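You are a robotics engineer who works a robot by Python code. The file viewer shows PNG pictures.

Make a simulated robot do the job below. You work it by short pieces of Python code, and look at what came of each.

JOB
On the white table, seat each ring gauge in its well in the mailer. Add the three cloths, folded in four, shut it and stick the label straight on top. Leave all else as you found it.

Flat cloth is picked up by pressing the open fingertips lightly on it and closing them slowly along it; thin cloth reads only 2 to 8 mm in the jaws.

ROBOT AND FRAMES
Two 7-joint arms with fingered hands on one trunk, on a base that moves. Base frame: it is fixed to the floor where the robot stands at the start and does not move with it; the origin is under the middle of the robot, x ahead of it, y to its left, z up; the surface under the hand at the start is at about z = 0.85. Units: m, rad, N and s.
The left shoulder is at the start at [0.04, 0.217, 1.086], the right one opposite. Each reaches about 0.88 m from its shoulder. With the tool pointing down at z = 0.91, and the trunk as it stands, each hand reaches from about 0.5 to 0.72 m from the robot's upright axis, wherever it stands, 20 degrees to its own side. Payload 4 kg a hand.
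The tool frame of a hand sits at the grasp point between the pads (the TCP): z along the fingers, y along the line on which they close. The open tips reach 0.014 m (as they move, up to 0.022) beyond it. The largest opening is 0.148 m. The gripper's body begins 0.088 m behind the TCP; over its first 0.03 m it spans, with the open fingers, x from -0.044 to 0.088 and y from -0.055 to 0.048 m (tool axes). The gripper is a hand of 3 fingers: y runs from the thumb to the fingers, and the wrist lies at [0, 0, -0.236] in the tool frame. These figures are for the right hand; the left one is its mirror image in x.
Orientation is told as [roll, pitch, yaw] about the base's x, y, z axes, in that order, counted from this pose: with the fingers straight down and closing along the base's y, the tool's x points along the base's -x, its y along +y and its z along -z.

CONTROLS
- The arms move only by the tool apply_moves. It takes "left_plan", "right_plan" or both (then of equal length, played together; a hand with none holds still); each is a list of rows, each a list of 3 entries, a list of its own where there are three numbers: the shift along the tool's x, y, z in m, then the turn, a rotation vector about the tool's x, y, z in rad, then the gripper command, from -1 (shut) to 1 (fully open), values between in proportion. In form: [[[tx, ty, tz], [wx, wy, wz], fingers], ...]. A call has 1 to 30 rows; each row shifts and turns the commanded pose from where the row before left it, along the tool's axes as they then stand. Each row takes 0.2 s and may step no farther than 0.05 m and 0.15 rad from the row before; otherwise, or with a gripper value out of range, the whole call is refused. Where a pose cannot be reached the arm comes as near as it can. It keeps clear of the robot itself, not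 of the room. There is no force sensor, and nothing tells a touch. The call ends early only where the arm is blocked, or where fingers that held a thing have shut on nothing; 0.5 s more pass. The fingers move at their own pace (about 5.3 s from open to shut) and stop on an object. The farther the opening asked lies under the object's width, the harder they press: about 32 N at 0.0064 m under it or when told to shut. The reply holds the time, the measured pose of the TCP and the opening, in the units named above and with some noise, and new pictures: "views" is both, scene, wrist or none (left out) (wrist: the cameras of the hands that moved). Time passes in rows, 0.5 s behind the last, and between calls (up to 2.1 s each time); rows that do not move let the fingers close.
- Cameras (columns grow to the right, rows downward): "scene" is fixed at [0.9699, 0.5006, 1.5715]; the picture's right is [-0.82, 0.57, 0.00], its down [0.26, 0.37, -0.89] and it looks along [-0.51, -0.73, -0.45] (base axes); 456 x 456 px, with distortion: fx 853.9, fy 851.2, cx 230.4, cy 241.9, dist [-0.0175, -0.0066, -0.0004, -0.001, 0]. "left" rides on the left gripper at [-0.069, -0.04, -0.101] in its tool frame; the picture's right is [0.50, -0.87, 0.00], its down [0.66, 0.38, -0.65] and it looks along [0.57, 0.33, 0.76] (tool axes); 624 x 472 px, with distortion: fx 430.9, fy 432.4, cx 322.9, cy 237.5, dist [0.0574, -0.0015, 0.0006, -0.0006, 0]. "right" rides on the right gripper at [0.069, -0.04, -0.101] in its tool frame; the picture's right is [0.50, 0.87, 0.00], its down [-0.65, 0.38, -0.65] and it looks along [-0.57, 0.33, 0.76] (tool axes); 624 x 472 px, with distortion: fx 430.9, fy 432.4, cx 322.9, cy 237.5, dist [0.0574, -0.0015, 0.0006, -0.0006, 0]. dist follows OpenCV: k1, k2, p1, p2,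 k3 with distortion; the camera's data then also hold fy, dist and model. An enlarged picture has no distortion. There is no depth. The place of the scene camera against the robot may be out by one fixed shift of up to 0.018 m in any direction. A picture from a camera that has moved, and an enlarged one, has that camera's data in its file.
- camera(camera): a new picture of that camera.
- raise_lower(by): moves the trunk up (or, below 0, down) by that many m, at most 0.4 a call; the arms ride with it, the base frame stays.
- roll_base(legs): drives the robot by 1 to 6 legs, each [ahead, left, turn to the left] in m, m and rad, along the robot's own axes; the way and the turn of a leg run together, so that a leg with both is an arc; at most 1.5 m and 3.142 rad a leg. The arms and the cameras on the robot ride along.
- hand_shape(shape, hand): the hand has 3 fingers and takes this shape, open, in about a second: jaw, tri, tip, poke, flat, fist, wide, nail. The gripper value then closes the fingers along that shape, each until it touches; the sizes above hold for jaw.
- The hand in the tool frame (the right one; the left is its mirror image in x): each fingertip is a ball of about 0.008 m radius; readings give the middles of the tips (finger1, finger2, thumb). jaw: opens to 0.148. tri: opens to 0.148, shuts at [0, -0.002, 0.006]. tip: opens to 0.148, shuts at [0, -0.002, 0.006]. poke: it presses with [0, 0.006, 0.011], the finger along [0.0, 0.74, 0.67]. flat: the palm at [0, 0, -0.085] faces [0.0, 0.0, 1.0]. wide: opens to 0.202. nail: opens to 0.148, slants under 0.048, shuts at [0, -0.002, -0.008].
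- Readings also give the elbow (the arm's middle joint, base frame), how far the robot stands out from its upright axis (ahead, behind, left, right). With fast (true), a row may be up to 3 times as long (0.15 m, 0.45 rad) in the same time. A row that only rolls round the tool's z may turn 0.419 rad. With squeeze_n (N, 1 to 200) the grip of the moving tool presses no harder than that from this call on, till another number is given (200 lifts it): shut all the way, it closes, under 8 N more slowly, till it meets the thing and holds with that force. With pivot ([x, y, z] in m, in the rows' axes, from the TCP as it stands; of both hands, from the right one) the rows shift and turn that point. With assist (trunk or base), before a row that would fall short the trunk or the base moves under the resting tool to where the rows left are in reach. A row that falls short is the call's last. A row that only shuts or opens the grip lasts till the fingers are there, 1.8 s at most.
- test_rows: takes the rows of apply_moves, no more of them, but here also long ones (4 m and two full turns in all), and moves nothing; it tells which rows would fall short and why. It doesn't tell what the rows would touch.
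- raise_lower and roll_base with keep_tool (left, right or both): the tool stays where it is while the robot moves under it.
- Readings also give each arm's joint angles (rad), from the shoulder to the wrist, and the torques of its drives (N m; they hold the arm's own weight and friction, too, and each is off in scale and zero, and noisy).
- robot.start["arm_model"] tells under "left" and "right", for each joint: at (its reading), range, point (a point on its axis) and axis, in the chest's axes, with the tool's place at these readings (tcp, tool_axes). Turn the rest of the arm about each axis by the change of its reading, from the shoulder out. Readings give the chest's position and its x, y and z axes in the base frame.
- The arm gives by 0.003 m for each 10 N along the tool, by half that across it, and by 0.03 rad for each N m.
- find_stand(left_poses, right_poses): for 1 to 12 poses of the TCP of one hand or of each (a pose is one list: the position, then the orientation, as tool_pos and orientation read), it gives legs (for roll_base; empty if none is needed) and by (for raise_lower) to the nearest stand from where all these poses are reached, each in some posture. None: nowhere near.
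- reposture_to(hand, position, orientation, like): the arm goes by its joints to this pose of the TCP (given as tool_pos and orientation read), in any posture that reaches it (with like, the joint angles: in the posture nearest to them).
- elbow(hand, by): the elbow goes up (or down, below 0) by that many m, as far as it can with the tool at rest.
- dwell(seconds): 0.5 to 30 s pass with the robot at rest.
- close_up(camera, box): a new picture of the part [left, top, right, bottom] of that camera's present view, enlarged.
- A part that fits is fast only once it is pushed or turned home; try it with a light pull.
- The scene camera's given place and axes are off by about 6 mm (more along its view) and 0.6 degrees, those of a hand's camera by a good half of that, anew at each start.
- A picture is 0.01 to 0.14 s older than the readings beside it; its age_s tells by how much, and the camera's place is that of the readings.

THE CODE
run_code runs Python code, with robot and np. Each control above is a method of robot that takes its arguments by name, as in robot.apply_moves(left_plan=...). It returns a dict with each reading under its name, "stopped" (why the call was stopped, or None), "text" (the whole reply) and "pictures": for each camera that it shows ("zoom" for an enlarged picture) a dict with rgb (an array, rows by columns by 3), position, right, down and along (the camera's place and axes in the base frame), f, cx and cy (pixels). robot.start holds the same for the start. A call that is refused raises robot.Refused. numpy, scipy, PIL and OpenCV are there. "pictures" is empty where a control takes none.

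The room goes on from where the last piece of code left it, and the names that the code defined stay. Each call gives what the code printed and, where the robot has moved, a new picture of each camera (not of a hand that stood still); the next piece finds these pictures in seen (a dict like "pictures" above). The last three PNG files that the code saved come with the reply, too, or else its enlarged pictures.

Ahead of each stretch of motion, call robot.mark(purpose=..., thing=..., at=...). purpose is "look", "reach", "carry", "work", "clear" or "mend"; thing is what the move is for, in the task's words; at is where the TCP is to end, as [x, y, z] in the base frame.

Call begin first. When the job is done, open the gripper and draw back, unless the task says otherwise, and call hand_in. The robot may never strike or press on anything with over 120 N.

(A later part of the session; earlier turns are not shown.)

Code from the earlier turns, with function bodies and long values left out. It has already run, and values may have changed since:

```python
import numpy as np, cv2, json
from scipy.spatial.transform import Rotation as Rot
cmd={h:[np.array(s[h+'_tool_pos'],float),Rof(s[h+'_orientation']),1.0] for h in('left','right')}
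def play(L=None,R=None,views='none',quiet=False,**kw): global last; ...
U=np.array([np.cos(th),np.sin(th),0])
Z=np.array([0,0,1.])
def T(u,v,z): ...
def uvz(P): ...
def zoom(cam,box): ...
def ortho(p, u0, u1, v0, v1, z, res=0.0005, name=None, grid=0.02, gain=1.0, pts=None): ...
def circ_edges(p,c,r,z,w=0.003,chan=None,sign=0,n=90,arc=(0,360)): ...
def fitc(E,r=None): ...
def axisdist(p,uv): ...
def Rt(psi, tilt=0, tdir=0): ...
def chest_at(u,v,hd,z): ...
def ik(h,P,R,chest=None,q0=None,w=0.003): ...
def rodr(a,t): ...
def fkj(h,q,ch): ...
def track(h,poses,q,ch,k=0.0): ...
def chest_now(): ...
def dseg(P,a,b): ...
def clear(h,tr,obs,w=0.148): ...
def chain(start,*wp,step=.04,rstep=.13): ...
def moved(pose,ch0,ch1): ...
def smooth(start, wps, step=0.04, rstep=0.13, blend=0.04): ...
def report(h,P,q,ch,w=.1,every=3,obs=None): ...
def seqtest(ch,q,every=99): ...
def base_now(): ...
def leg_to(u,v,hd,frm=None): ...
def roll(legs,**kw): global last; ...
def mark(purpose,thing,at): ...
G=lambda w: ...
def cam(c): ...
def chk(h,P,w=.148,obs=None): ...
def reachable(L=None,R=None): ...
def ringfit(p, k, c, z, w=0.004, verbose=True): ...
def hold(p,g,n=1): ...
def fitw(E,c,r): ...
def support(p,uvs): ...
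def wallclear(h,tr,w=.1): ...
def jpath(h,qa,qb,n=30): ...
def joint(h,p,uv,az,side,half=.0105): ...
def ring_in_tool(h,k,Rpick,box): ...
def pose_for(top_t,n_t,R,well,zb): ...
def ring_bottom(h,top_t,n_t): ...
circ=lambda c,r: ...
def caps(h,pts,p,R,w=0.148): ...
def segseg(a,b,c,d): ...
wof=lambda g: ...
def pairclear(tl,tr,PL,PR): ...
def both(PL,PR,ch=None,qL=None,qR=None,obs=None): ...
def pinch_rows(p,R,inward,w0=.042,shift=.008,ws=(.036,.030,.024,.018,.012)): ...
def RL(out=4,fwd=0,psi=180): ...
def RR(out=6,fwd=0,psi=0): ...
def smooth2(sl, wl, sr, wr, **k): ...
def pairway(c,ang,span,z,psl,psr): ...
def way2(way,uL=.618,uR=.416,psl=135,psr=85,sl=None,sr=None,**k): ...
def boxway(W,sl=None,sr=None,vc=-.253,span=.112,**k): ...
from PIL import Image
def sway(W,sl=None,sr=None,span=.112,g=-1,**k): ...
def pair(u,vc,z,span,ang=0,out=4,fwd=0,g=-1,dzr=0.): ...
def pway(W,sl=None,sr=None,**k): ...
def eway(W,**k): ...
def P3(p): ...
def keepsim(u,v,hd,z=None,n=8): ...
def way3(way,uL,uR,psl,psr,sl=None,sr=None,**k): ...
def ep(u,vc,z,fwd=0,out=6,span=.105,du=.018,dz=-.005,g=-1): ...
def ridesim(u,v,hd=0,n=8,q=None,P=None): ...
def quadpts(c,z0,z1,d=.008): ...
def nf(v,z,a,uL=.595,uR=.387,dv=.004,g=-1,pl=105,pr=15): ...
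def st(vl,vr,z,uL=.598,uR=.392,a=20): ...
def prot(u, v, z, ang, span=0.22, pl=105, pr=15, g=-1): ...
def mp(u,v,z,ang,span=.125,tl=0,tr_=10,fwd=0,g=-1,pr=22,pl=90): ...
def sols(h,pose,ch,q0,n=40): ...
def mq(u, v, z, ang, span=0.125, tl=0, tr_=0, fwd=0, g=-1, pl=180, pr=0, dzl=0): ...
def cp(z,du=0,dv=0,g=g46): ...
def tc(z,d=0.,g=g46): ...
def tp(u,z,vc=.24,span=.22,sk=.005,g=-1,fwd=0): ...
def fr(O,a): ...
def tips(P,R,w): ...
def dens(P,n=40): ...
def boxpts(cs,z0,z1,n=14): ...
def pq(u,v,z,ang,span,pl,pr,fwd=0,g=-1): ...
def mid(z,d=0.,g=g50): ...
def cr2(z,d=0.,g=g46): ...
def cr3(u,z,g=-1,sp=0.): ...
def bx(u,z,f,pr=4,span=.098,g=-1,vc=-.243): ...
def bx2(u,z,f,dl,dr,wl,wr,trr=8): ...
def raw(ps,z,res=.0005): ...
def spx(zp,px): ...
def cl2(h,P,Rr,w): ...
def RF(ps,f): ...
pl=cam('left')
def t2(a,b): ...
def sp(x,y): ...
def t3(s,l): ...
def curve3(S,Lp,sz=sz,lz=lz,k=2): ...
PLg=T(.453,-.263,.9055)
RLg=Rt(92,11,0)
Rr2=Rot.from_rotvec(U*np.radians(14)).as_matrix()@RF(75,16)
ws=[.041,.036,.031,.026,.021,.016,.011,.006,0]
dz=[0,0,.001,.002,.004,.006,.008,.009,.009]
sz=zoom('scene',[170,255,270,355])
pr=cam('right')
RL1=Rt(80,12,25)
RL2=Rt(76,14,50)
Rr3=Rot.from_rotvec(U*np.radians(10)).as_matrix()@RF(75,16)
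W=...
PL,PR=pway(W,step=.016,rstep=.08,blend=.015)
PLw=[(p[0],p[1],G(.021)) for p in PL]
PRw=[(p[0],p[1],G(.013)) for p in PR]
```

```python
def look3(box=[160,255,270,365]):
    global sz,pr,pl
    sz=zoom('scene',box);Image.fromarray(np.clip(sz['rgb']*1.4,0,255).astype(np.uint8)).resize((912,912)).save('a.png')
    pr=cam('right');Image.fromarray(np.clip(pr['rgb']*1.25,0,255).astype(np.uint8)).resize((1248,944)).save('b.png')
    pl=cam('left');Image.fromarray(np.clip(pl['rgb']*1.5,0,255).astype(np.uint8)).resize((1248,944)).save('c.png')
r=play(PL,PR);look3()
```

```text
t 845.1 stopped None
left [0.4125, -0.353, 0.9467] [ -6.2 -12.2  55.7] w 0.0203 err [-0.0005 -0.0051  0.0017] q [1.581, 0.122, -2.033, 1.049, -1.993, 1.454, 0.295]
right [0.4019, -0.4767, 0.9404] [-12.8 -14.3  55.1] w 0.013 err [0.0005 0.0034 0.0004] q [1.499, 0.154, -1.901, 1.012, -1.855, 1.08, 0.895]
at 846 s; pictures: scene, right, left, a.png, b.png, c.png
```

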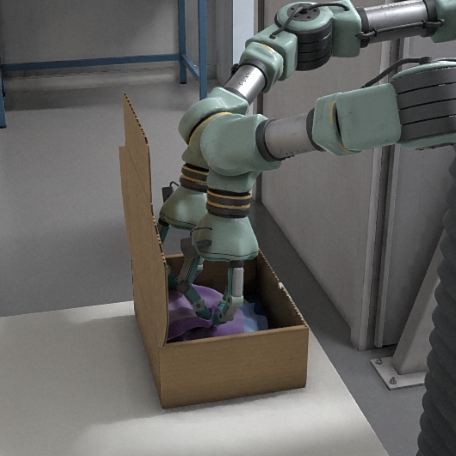

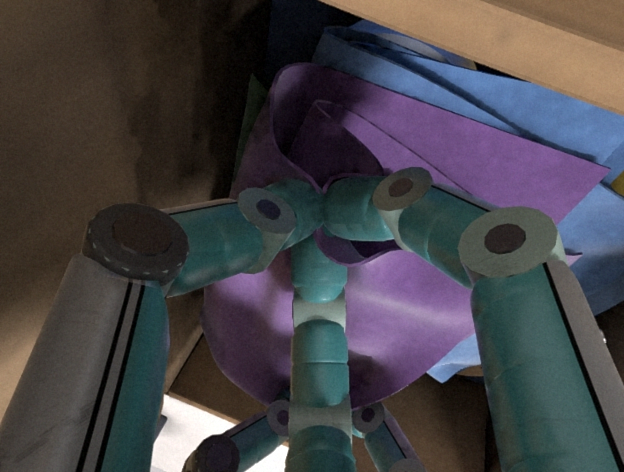

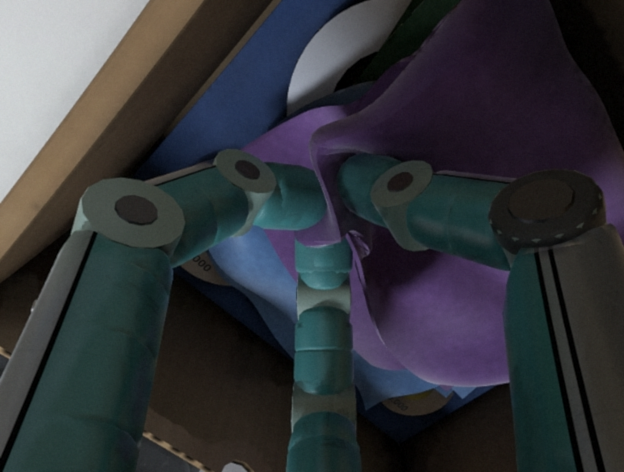

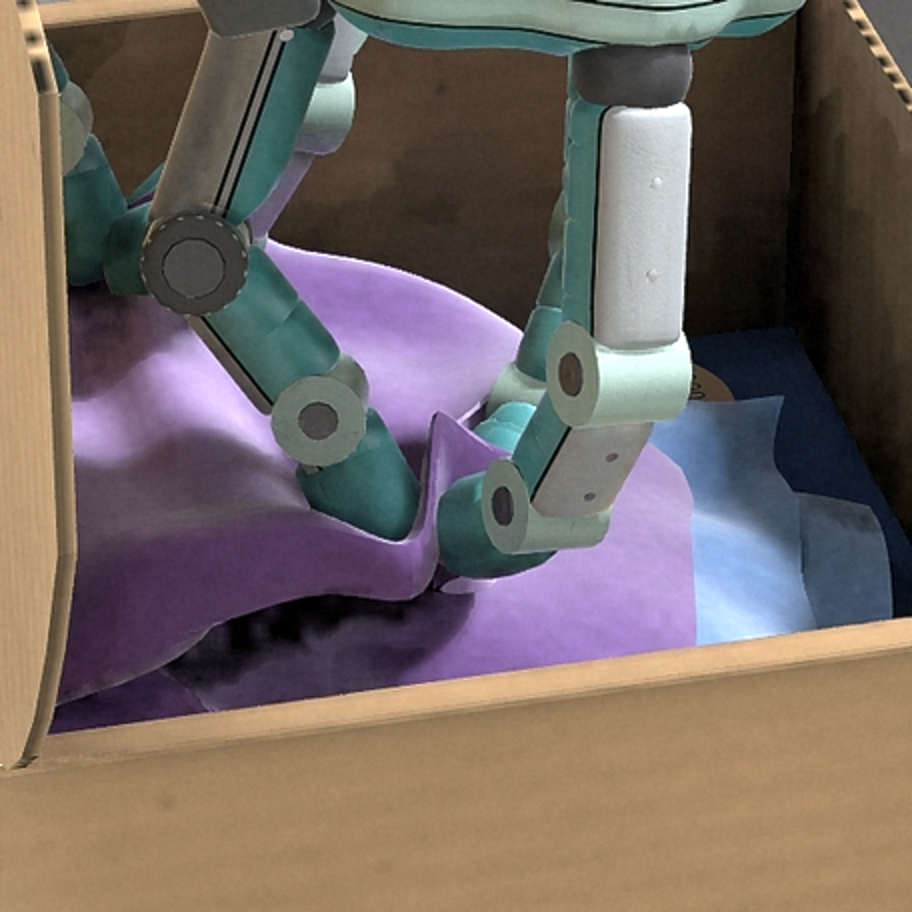

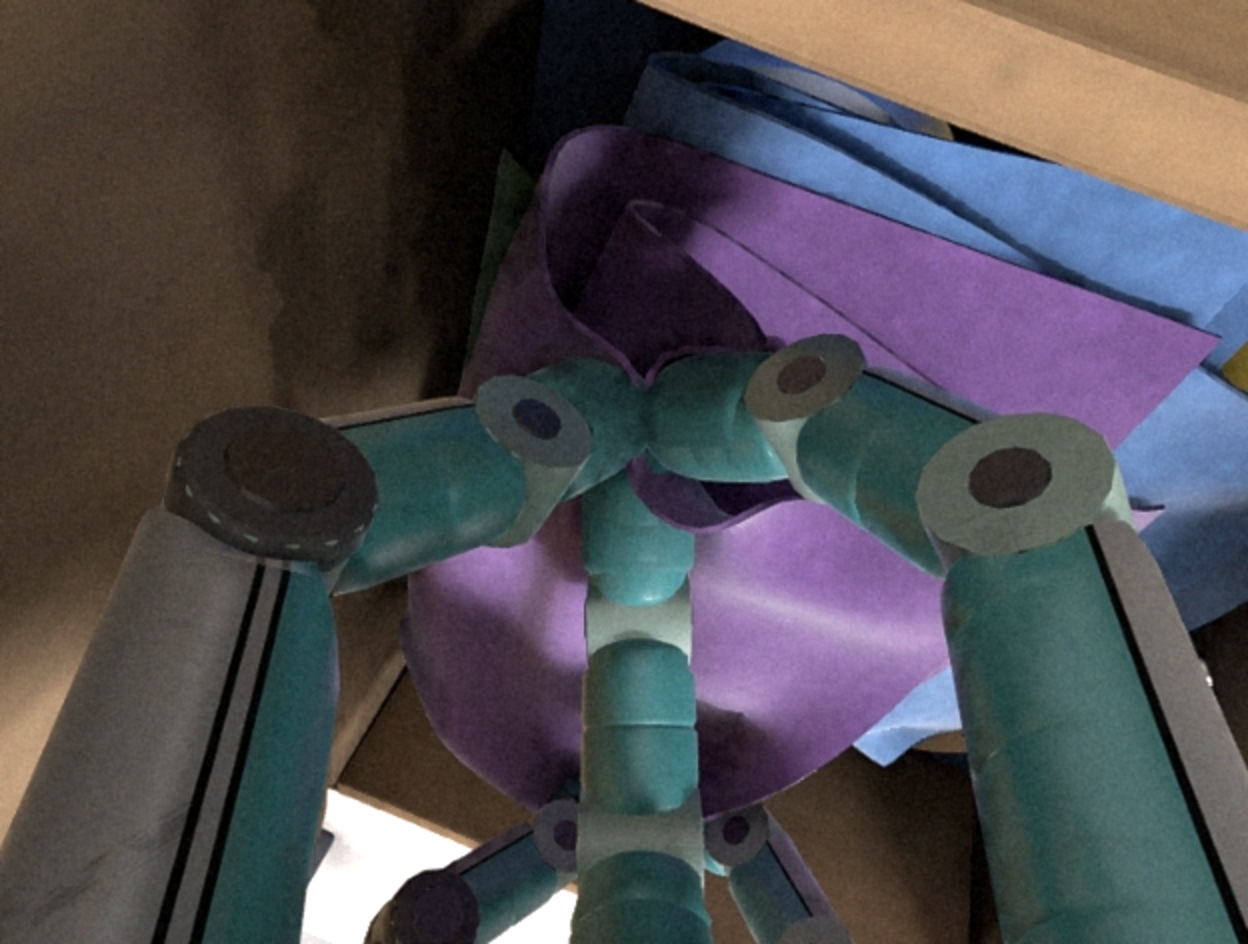

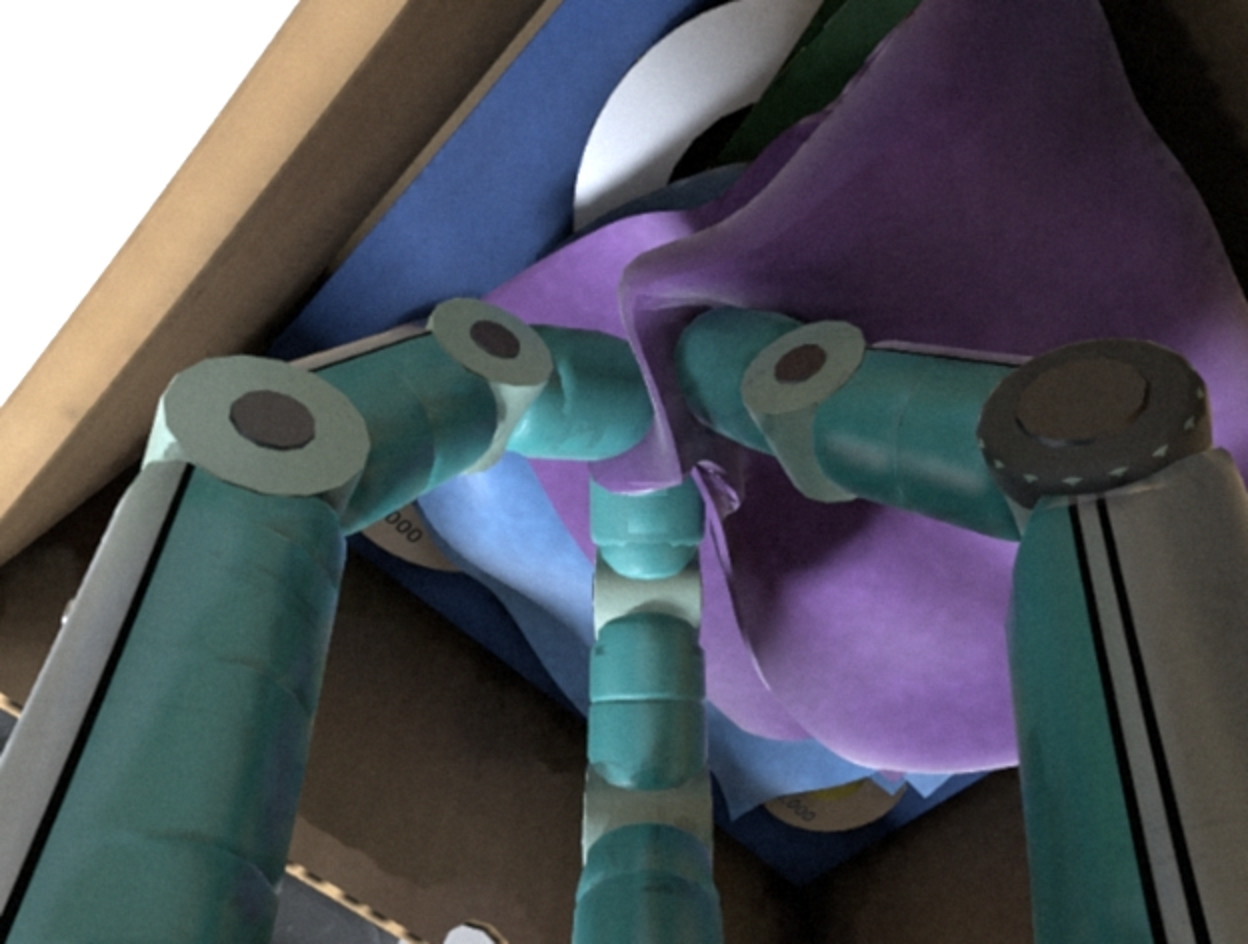

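```python
W=[((T(.503,-.19,.934),RL2,-1),(T(.539,-.305,.931),Rr3,-1)),((T(.496,-.19,.924),RL2,-1),(T(.536,-.304,.923),Rr3,-1))]
PL,PR=pway(W,step=.01,rstep=.08,blend=.005)
# open while sliding out from under
ws=[.02,.025,.03,.035,.04,.044]
for i,w in enumerate(ws):
    f=(i+1)/len(ws)
    PL.append((T(.496-.008*f,-.19+.001*f,.924+.003*f),RL2,G(w+.003)))
    PR.append((T(.536-.008*f,-.304-.006*f,.923+.002*f),Rr3,G(w-.006)))
o=both([(p[0],p[1],max(p[2],G(.021))) for p in PL],[(p[0],p[1],max(p[2],G(.013))) for p in PR])
```

```text
left rows 10 err 0.0001 box (0.01, 'fing', 9) wall (0.343, 'prox', 0) q [ 1.55  0.13 -2.05  1.12 -2.03  1.43  0.4 ] elb [ 0.28 -0.04  1.27]
right rows 10 err 0.0001 box (0.006, 'prox', 9) wall (0.309, 'fing', 0) q [ 1.48  0.17 -1.92  1.06 -1.89  1.05  0.96] elb [ 0.28 -0.53  1.24]
pair (0.005, 'wrist', 'wrist', 3)
at 846 s; pictures: none, as the robot has not moved
```

```python
RL3=Rt(76,12,42)
W=[((T(.503,-.19,.934),RL3,-1),(T(.539,-.305,.931),Rr3,-1)),((T(.496,-.19,.924),RL3,-1),(T(.536,-.304,.923),Rr3,-1))]
PL,PR=pway(W,step=.01,rstep=.08,blend=.005)
r=play(PL,PR)
mark('clear','purple cloth',T(.47,-.19,1.0))
PL=[];PR=[]
for i,w in enumerate(ws):
    f=(i+1)/len(ws)
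    PL.append((T(.496-.008*f,-.19+.001*f,.924+.003*f),RL3,G(w+.003)))
    PR.append((T(.536-.008*f,-.304-.006*f,.923+.002*f),Rr3,G(w-.006)))
r=play(PL,PR);look3()
```

```text
t 847.1 stopped None
left [0.4007, -0.3519, 0.9242] [ -6.7 -10.3  56.4] w 0.0203 err [ 0.0014 -0.0016  0.0002] q [1.543, 0.15, -2.019, 1.101, -2.018, 1.403, 0.37]
right [0.3976, -0.472, 0.9225] [-12.9 -14.   54.9] w 0.013 err [ 0.0004 -0.0009 -0.0005] q [1.471, 0.145, -1.911, 1.016, -1.881, 1.056, 0.934]
t 848.8 stopped None
left [0.3928, -0.3479, 0.9277] [-6.7 -9.9 56.4] w 0.0461 err [ 0.0007 -0.0013  0.0007] q [1.555, 0.175, -2.018, 1.164, -2.025, 1.405, 0.405]
right [0.3875, -0.4753, 0.9239] [-13.  -14.   54.9] w 0.0368 err [-0.0002 -0.0014 -0.0011] q [1.484, 0.18, -1.92, 1.089, -1.906, 1.049, 0.983]
at 849 s; pictures: scene, right, left, a.png, b.png, c.png
```

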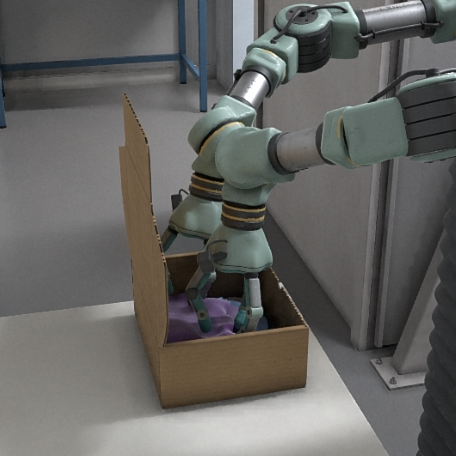

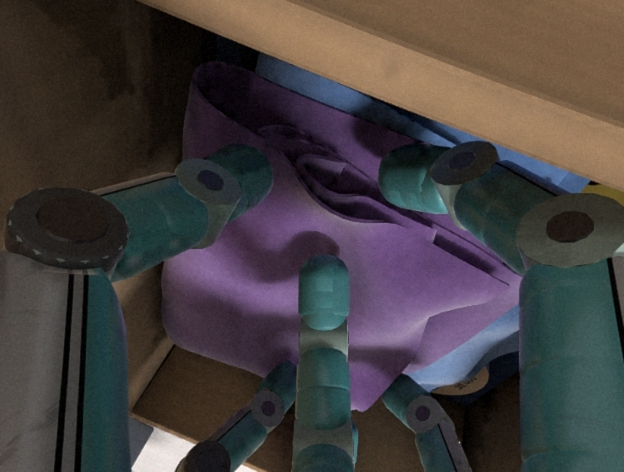

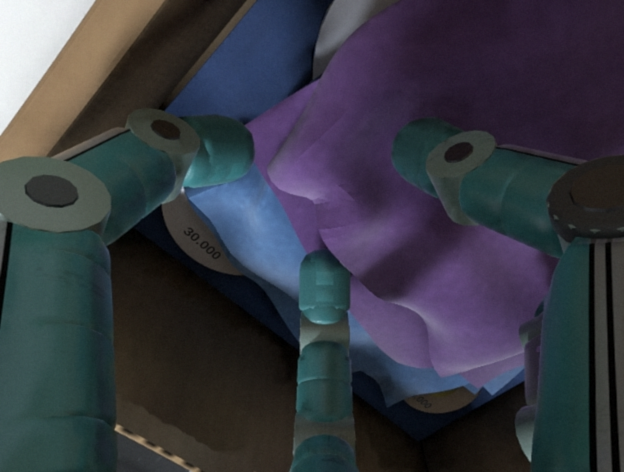

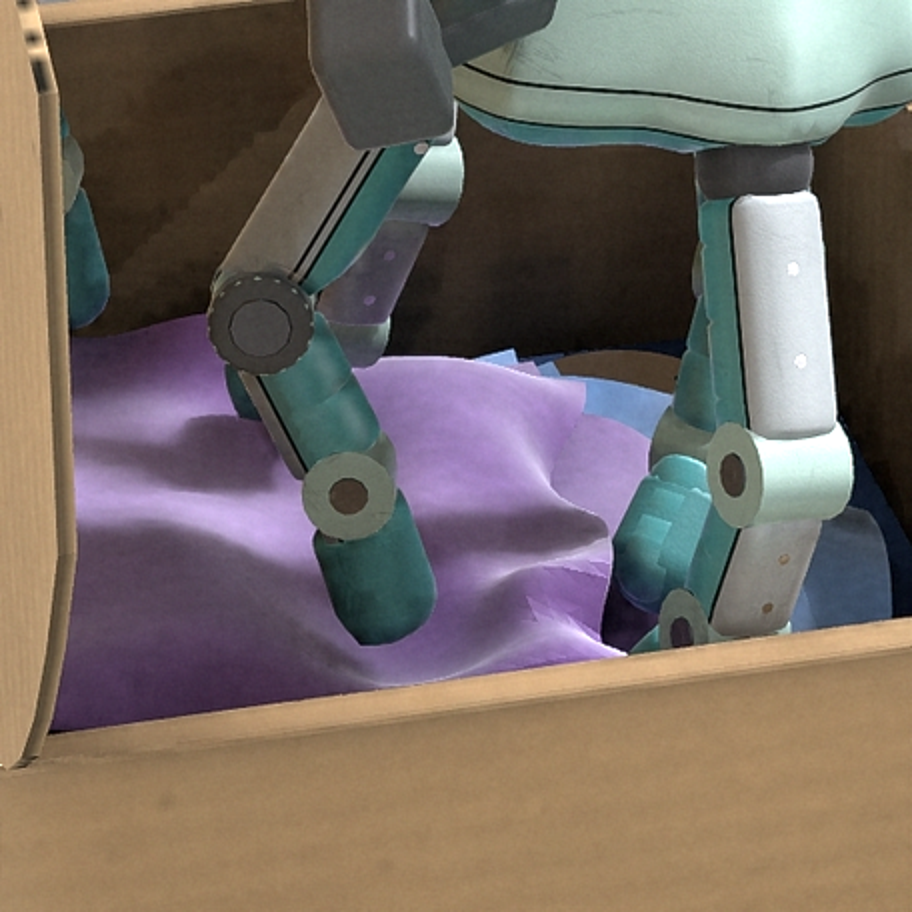

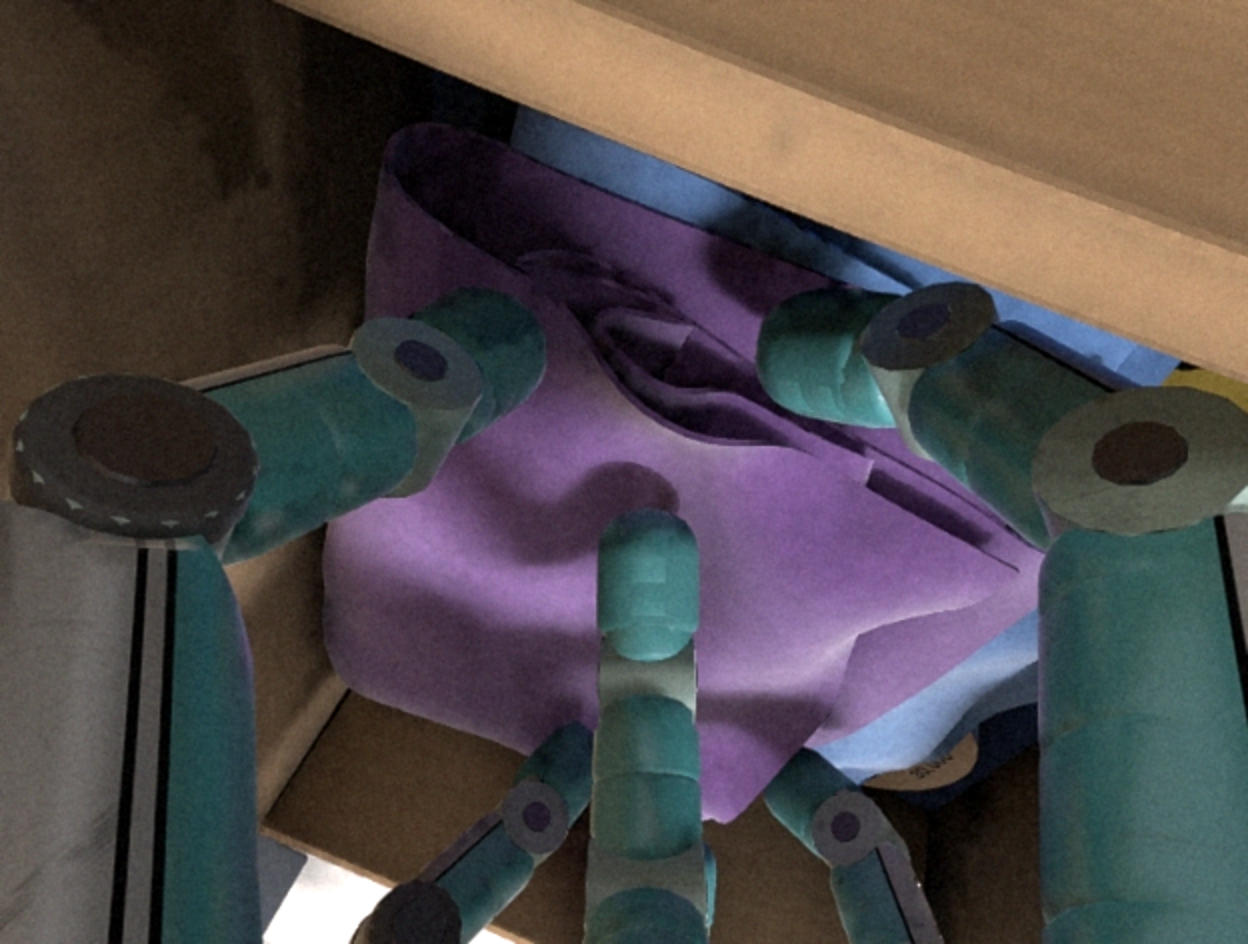

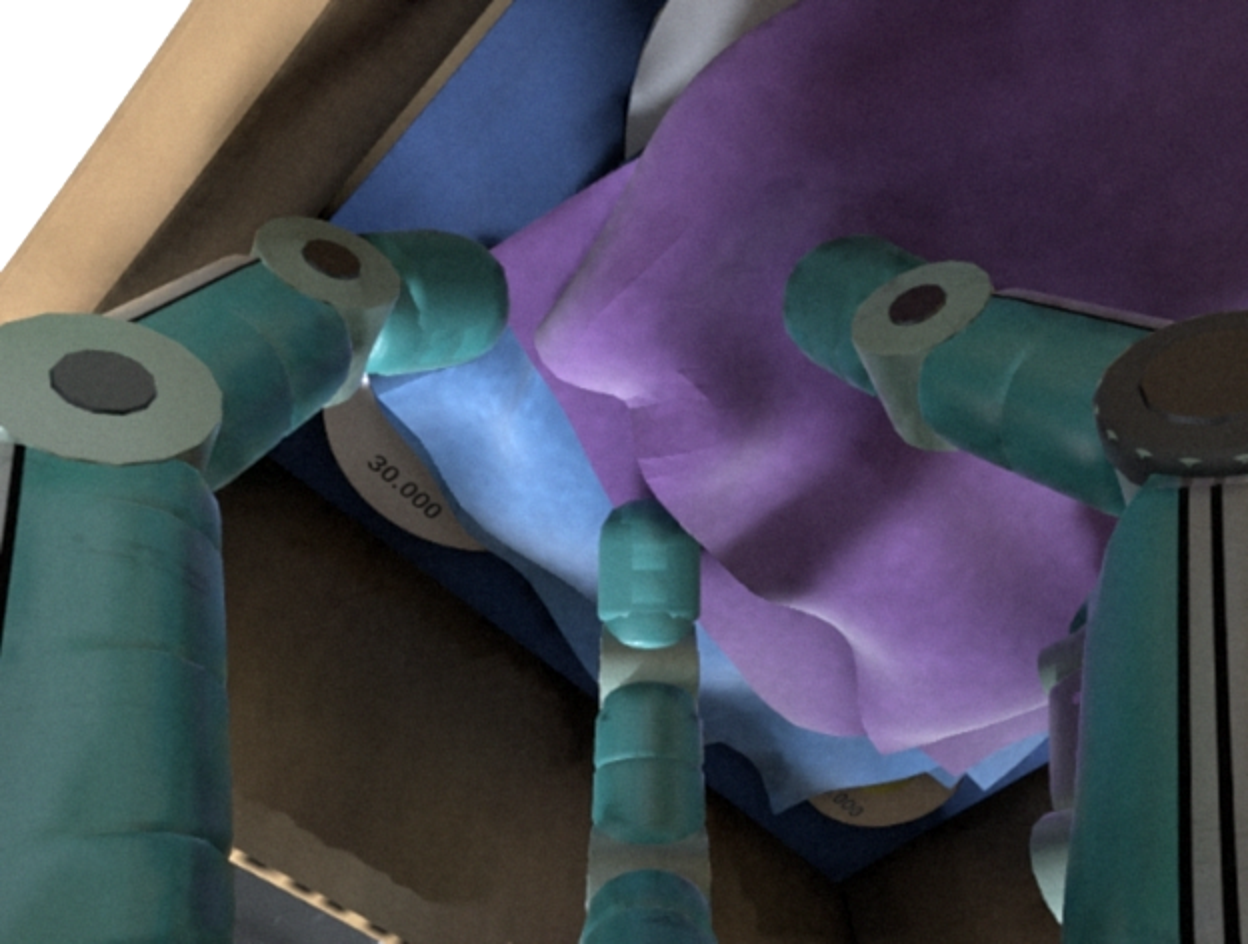

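```python
W=[((T(.484,-.188,.975),RL3,G(.047)),(T(.522,-.315,.975),Rr3,G(.038))),((T(.47,-.165,1.03),Rt(85,5,20),G(.047)),(T(.495,-.345,1.03),RF(72,10),G(.038)))]
PL,PR=pway(W,step=.03,rstep=.1,blend=.02)
o=both(PL,PR)
r=play(PL,PR);look3()
```

```text
left rows 5 err 0.0 box (0.014, 'fing', 0) wall (0.362, 'prox', 0) q [ 1.72  0.33 -1.93  1.32 -1.89  1.53  0.42] elb [0.27 0.03 1.33]
right rows 5 err 0.0 box (0.014, 'prox', 0) wall (0.324, 'fing', 0) q [ 1.74  0.2  -1.99  1.23 -1.82  1.38  0.92] elb [ 0.27 -0.54  1.34]
pair (0.025, 'wrist', 'wrist', 0)
t 850.6 stopped None
left [0.3845, -0.3197, 1.0306] [-4.5 -2.2 64.6] w 0.0461 err [ 0.0009 -0.0019  0.0006] q [1.728, 0.34, -1.925, 1.335, -1.894, 1.536, 0.429]
right [0.3439, -0.4958, 1.0293] [-9.2 -3.3 51.9] w 0.0368 err [-0.0007 -0.0005 -0.0007] q [1.742, 0.211, -1.983, 1.25, -1.829, 1.388, 0.93]
at 851 s; pictures: scene, right, left, a.png, b.png, c.png
```

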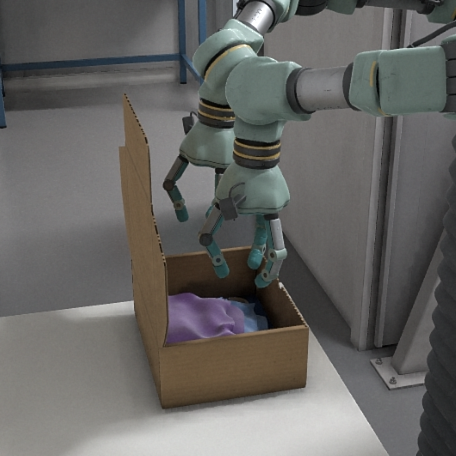

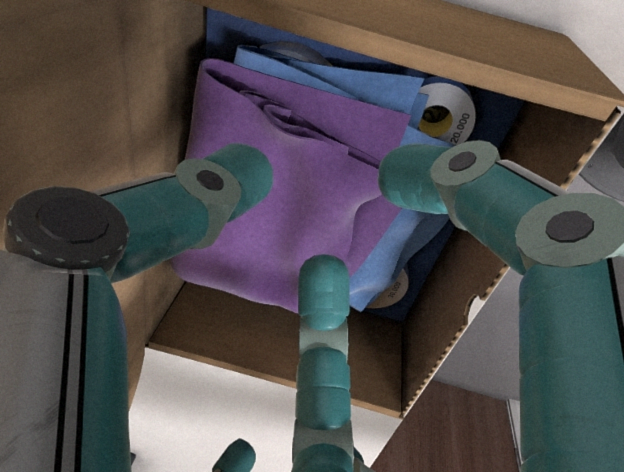

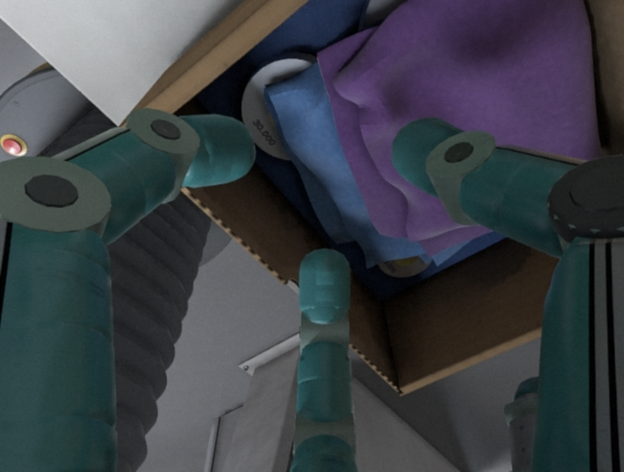

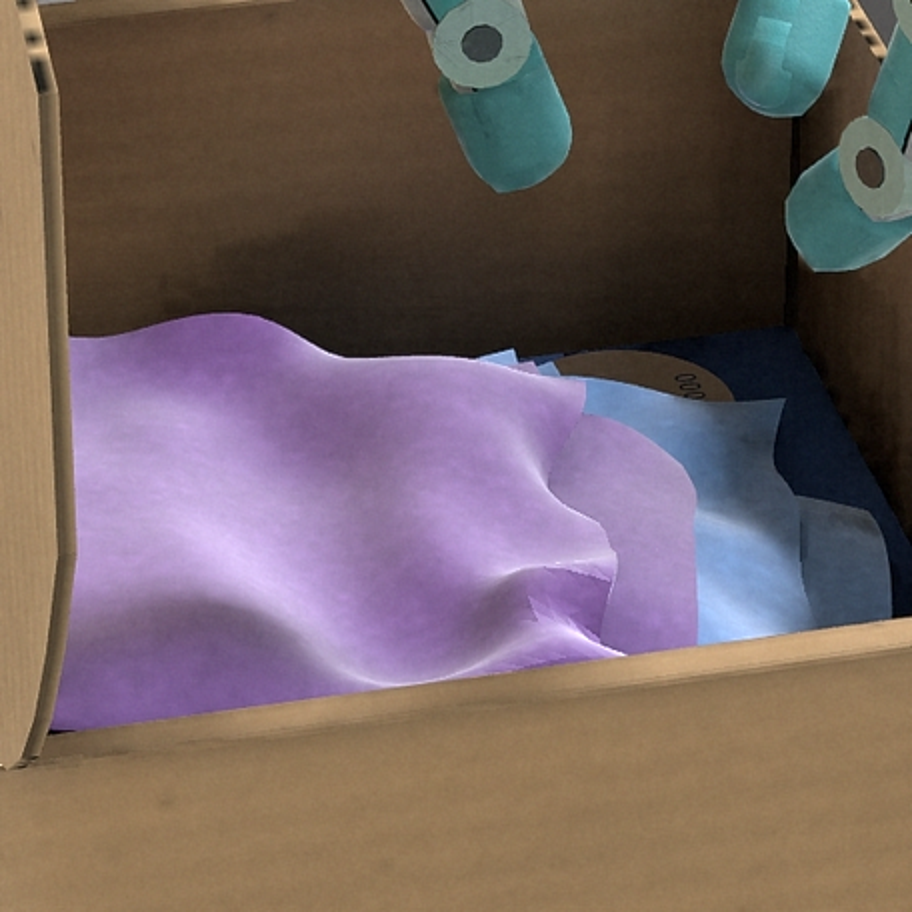

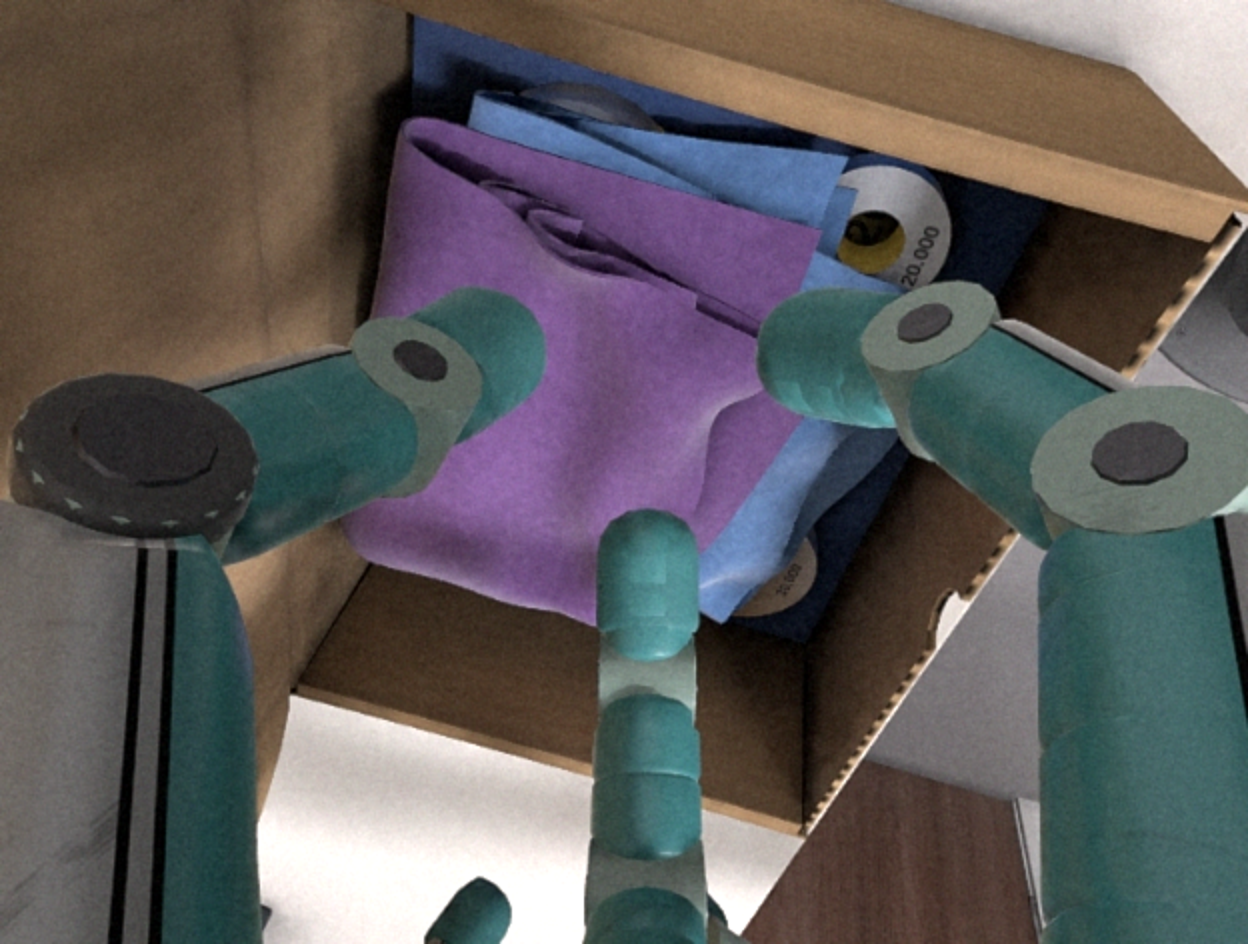

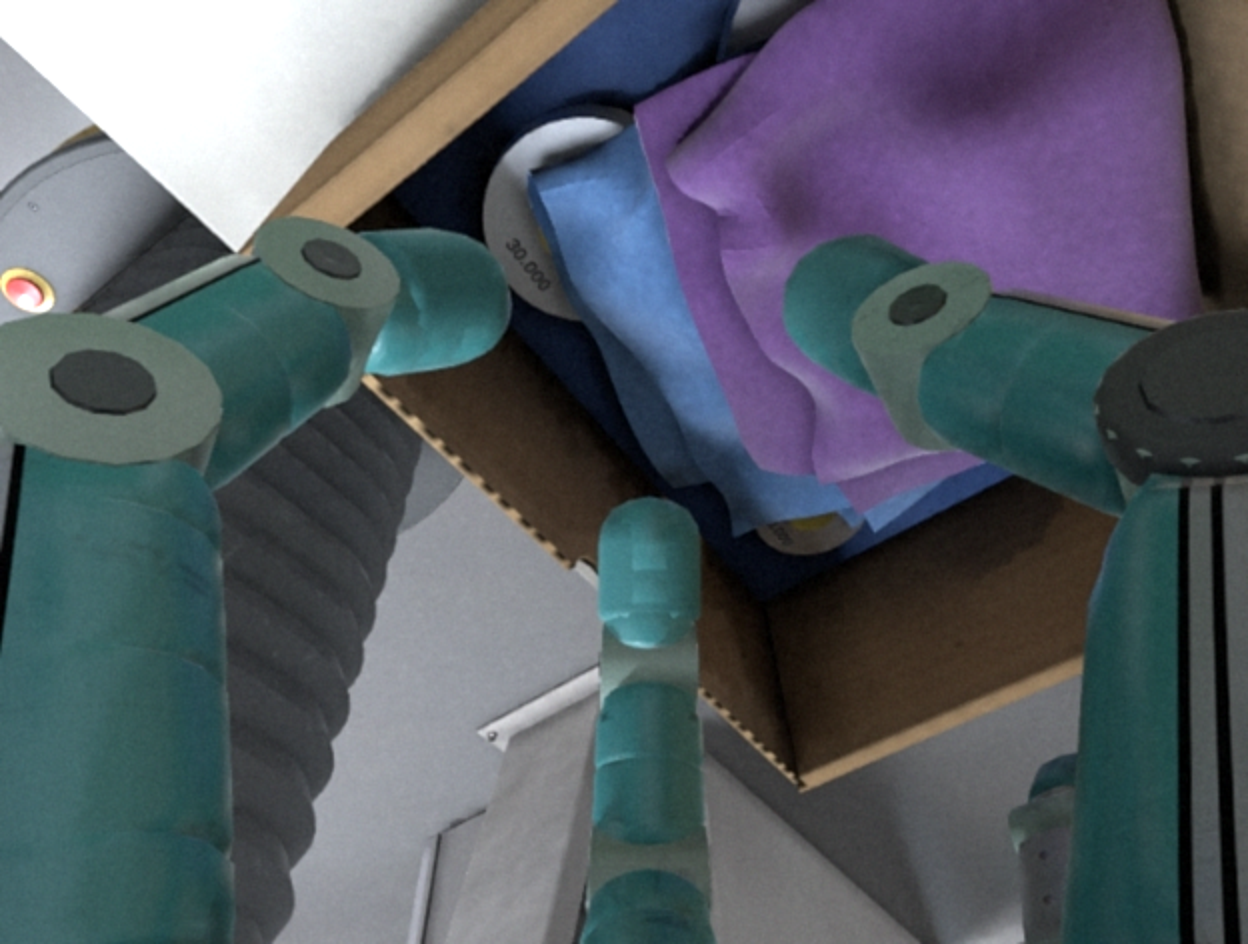

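```python
z1=zoom('scene',[60,85,230,255]);Image.fromarray(np.clip(z1['rgb']*1.3,0,255).astype(np.uint8)).resize((1140,1140)).save('a.png')
z2=zoom('scene',[90,230,320,420]);Image.fromarray(np.clip(z2['rgb']*1.3,0,255).astype(np.uint8)).resize((1140,1140)).save('b.png')
pics=[(k,v) for k,v in globals().items() if isinstance(v,dict) and 'rgb' in v and 'position' in v]
for k,v in pics:
    a=np.array(v['along']);print(k,uvz(v['position']).round(2),uvz(a).round(2),int(v['f']),end=' | ')
print();print(robot.start['text'][:1500])
```

```text
S0 [0.74 0.81 1.57] [-0.22 -0.86 -0.45] 853 | z2 [0.74 0.81 1.57] [-0.22 -0.86 -0.45] 1691 | S1 [0.74 0.81 1.57] [-0.22 -0.86 -0.45] 853 | R1 [ 0.45 -0.38  1.29] [ 0.42  0.5  -0.76] 430 | L1 [0.52 0.1  1.32] [-0.65  0.11 -0.75] 430 | S1z [0.74 0.81 1.57] [-0.22 -0.86 -0.45] 1140 | S1z2 [0.74 0.81 1.57] [-0.22 -0.86 -0.45] 2288 | S2 [0.74 0.81 1.57] [-0.22 -0.86 -0.45] 853 | R2 [ 0.42 -0.14  1.42] [ 0.5   0.42 -0.76] 430 | L2 [0.46 0.25 1.4 ] [-0.23  0.62 -0.75] 430 | Za [ 0.42 -0.14  1.42] [ 0.5   0.42 -0.76] 2040 | Zb [ 0.42 -0.14  1.42] [ 0.5   0.42 -0.76] 1284 | Zc [ 0.42 -0.14  1.42] [ 0.5   0.42 -0.76] 1057 | Zd [0.46 0.25 1.4 ] [-0.23  0.62 -0.75] 3431 | Ze [0.46 0.25 1.4 ] [-0.23  0.62 -0.75] 3422 | R0c [ 0.45 -0.38  1.09] [ 0.41  0.51 -0.76] 430 | R1c [ 0.45 -0.38  1.29] [ 0.41  0.51 -0.76] 430 | R2c [ 0.42 -0.14  1.42] [ 0.49  0.43 -0.76] 430 | L0c [0.51 0.1  1.12] [-0.65  0.11 -0.75] 430 | L1c [0.51 0.11 1.32] [-0.65  0.11 -0.75] 430 | L2c [0.46 0.26 1.4 ] [-0.22  0.62 -0.75] 430 | Szc [0.73 0.81 1.57] [-0.22 -0.87 -0.45] 2288 | Sc [0.73 0.81 1.57] [-0.22 -0.87 -0.45] 853 | Zac [ 0.42 -0.14  1.42] [ 0.49  0.43 -0.76] 2040 | Zbc [ 0.42 -0.14  1.42] [ 0.49  0.43 -0.76] 1284 | Zdc [0.46 0.26 1.4 ] [-0.22  0.62 -0.75] 3431 | Zec [0.46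 0.26 1.4 ] [-0.22  0.62 -0.75] 3422 | Zf [0.73 0.81 1.57] [-0.22 -0.87 -0.45] 4314 | Zg [ 0.42 -0.14  1.42] [ 0.49  0.43 -0.76] 3397 | R3 [ 0.19 -0.37  1.42] [ 0.63 -0.17 -0.76] 430 | L3 [ 0.54 -0.18  1.4 ] [ 0.38  0.53 -0.76] 430 | R3z [ 0.19 -0.37  1.42] [ 0.63 -0.17 -0.76] 962 | R3z2 [ 0.19 -0.37  1.42] [ 0.63 -0.17 -0.76] 858 | L3z [ 0.54 -0.18  1.4 ] [ 0.38  0.53 -0.76] 1005 | L3z2 [ 0.54 -0.18  1.4 ] [ 0.38  0.53 -0.76] 1246 | R3c [ 0.19 -0.37  1.42] [ 0.63 -0.17 -0.76] 430 | L3c [ 0.54 -0.18  1.4 ] [ 0.38  0.53 -0.76] 430 | R3zc [ 0.19 -0.37  1.42] [ 0.63 -0.17 -0.76] 962 | L3zc [ 0.54 -0.18  1.4 ] [ 0.38  0.53 -0.76] 1005 | L3z2c [ 0.54 -0.18  1.4 ] [ 0.38  0.53 -0.76] 1246 | pz [ 0.48 -0.12  1.  ] [-0.28 -0.54 -0.79] 710 | pl [ 0.51 -0.11  1.14] [-0.31 -0.51 -0.8 ] 430 | sz [0.74 0.81 1.57] [-0.22 -0.86 -0.45] 3523 | A1 [ 0.47 -0.24  1.09] [ 0.43 -0.5  -0.75] 430 | A1z [ 0.47 -0.24  1.09] [ 0.43 -0.5  -0.75] 1126 | A2z [ 0.49 -0.13  1.09] [ 0.24 -0.62 -0.74] 1002 | A3 [ 0.19 -0.37  1.42] [ 0.63 -0.17 -0.76] 962 | L4 [0.61 0.83 1.03] [-0.17 -0.63 -0.75] 430 | R4 [0.4  0.03 1.42] [ 0.61  0.23 -0.76] 430 | R5 [0.49 0.3  1.42] [ 0.56  0.33 -0.76] 430 | R5p [0.49 0.3  1.42] [ 0.56  0.33 -0.76] 1569 | R5l [0.49 0.3  1.42] [ 0.56  0.33 -0.76] 1420 | R5r [0.49 0.3  1.42] [ 0.56  0.33 -0.76] 3148 | pr [ 0.49 -0.42  1.13] [-0.01  0.64 -0.76] 430 | prz [ 0.43 -0.49  1.15] [-0.12  0.64 -0.76] 2272 | A4 [ 0.49 -0.38  1.08] [-0.24  0.54 -0.81] 430 | A4z [ 0.49 -0.38  1.08] [-0.24  0.54 -0.81] 1149 | A5 [ 0.49 -0.13  1.09] [-0.28 -0.54 -0.79] 430 | A5z [ 0.49 -0.13  1.09] [-0.28 -0.54 -0.79] 1092 | pL [0.62 0.71 1.01] [-0.17 -0.8  -0.58] 430 | pR [0.33 0.58 1.04] [ 0.46  0.27 -0.85] 430 | ps [0.74 0.81 1.57] [-0.22 -0.86 -0.45] 853 | c_ [0.46 0.2  1.  ] [ 0.57 -0.38 -0.73] 762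 | d_ [ 0.41 -0.09  1.13] [ 0.33  0.57 -0.76] 966 | e_ [0.74 0.81 1.57] [-0.22 -0.86 -0.45] 3877 | pS [0.74 0.81 1.57] [-0.22 -0.86 -0.45] 853 | z1 [0.74 0.81 1.57] [-0.22 -0.86 -0.45] 2281 | Lc [0.62 0.71 1.01] [-0.17 -0.8  -0.58] 430 | Rc_ [0.33 0.58 1.04] [ 0.46  0.27 -0.85] 430 | zl [0.67 0.68 1.03] [ 0.43 -0.57 -0.7 ] 1151 | zr [ 0.39 -0.37  1.09] [ 0.6   0.33 -0.72] 1382 | zl2 [0.6  0.25 1.09] [ 0.   -0.65 -0.76] 982 | pr_ [ 0.51 -0.39  1.05] [-0.12  0.68 -0.72] 430 | cl_ [0.5  0.31 1.01] [-0.33 -0.57 -0.75] 430 | cr_ [0.23 0.17 0.97] [ 0.57  0.62 -0.54] 430 | prevL [ 0.49 -0.11  1.08] [ 0.   -0.57 -0.82] 430 | prevR [ 0.47 -0.41  1.16] [-0.26  0.57 -0.78] 430 | zr2 [0.48 0.28 1.16] [ 0.17  0.64 -0.75] 2568 | za [0.47 0.36 1.06] [-0.06 -0.65 -0.76] 1705 | zb [0.24 0.07 1.02] [ 0.49  0.6  -0.63] 1288 | cam_l [0.54 0.76 1.14] [ 0.51 -0.46 -0.72] 430 | zc [0.24 0.07 1.02] [ 0.49  0.6  -0.63] 1709 | zs_ [0.74 0.81 1.57] [-0.22 -0.86 -0.45] 3242 | sraw [0.74 0.81 1.57] [-0.22 -0.86 -0.45] 853 | lz [ 0.45 -0.09  1.11] [ 0.14 -0.67 -0.73] 761 | rz [ 0.54 -0.38  1.06] [ 0.04  0.63 -0.77] 1696 | 
t: 0.0
left_tool_pos: [0.4506, -0.0406, 1.0172]
left_orientation: [0.002, 0.004, 0.002]
left_grip_width: 0.1479
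left_shape: jaw
left_fingertips: [[-0.071, 0.0413, 0.0056], [0.0715, 0.0416, 0.0063], [0.0008, -0.0825, 0.0061]]
left_joint angles: [1.972, 0.122, -1.58, 1.531, -1.831, 1.988, -0.805]
left_joint torques: [10.32, 3.61, 5.91, -1.96, -0.11, -0.13, 0.09]
left_elbow: [0.377, 0.231, 1.229]
right_tool_pos: [0.3576, -0.4712, 0.9922]
right_orientation: [0.002, 0.002, -0.002]
right_grip_width: 0.1479
right_shape: jaw
right_fingertips: [[0.0707, 0.0407, 0.0068], [-0.0715, 0.041, 0.006], [0.0006, -0.0821, 0.006]]
right_joint angles: [-0.075, 2.229, -0.072, 1.906, -1.398, 1.47, 1.381]
right_joint torques: [9.53, 13.02, 5.08, -1.53, -0.18, -0.28, -0.41]
right_elbow: [0.086, -0.507, 1.305]
trunk travel left (down, up): [-0.256, 0.25]
robot x, y, heading: [0.0015, -0.0003, -0.006]
stands out: [0.55, 0.28, 0.29, 0.58]
chest position: [0.004, -0.0022, 1.0853]
chest axes: [[1.0, 0.0, -0.0037], [0.0, 1.0, 0.002], [0.0037, -0.002, 1.0]]
at 851 s; pictures: a.png, b.png
```

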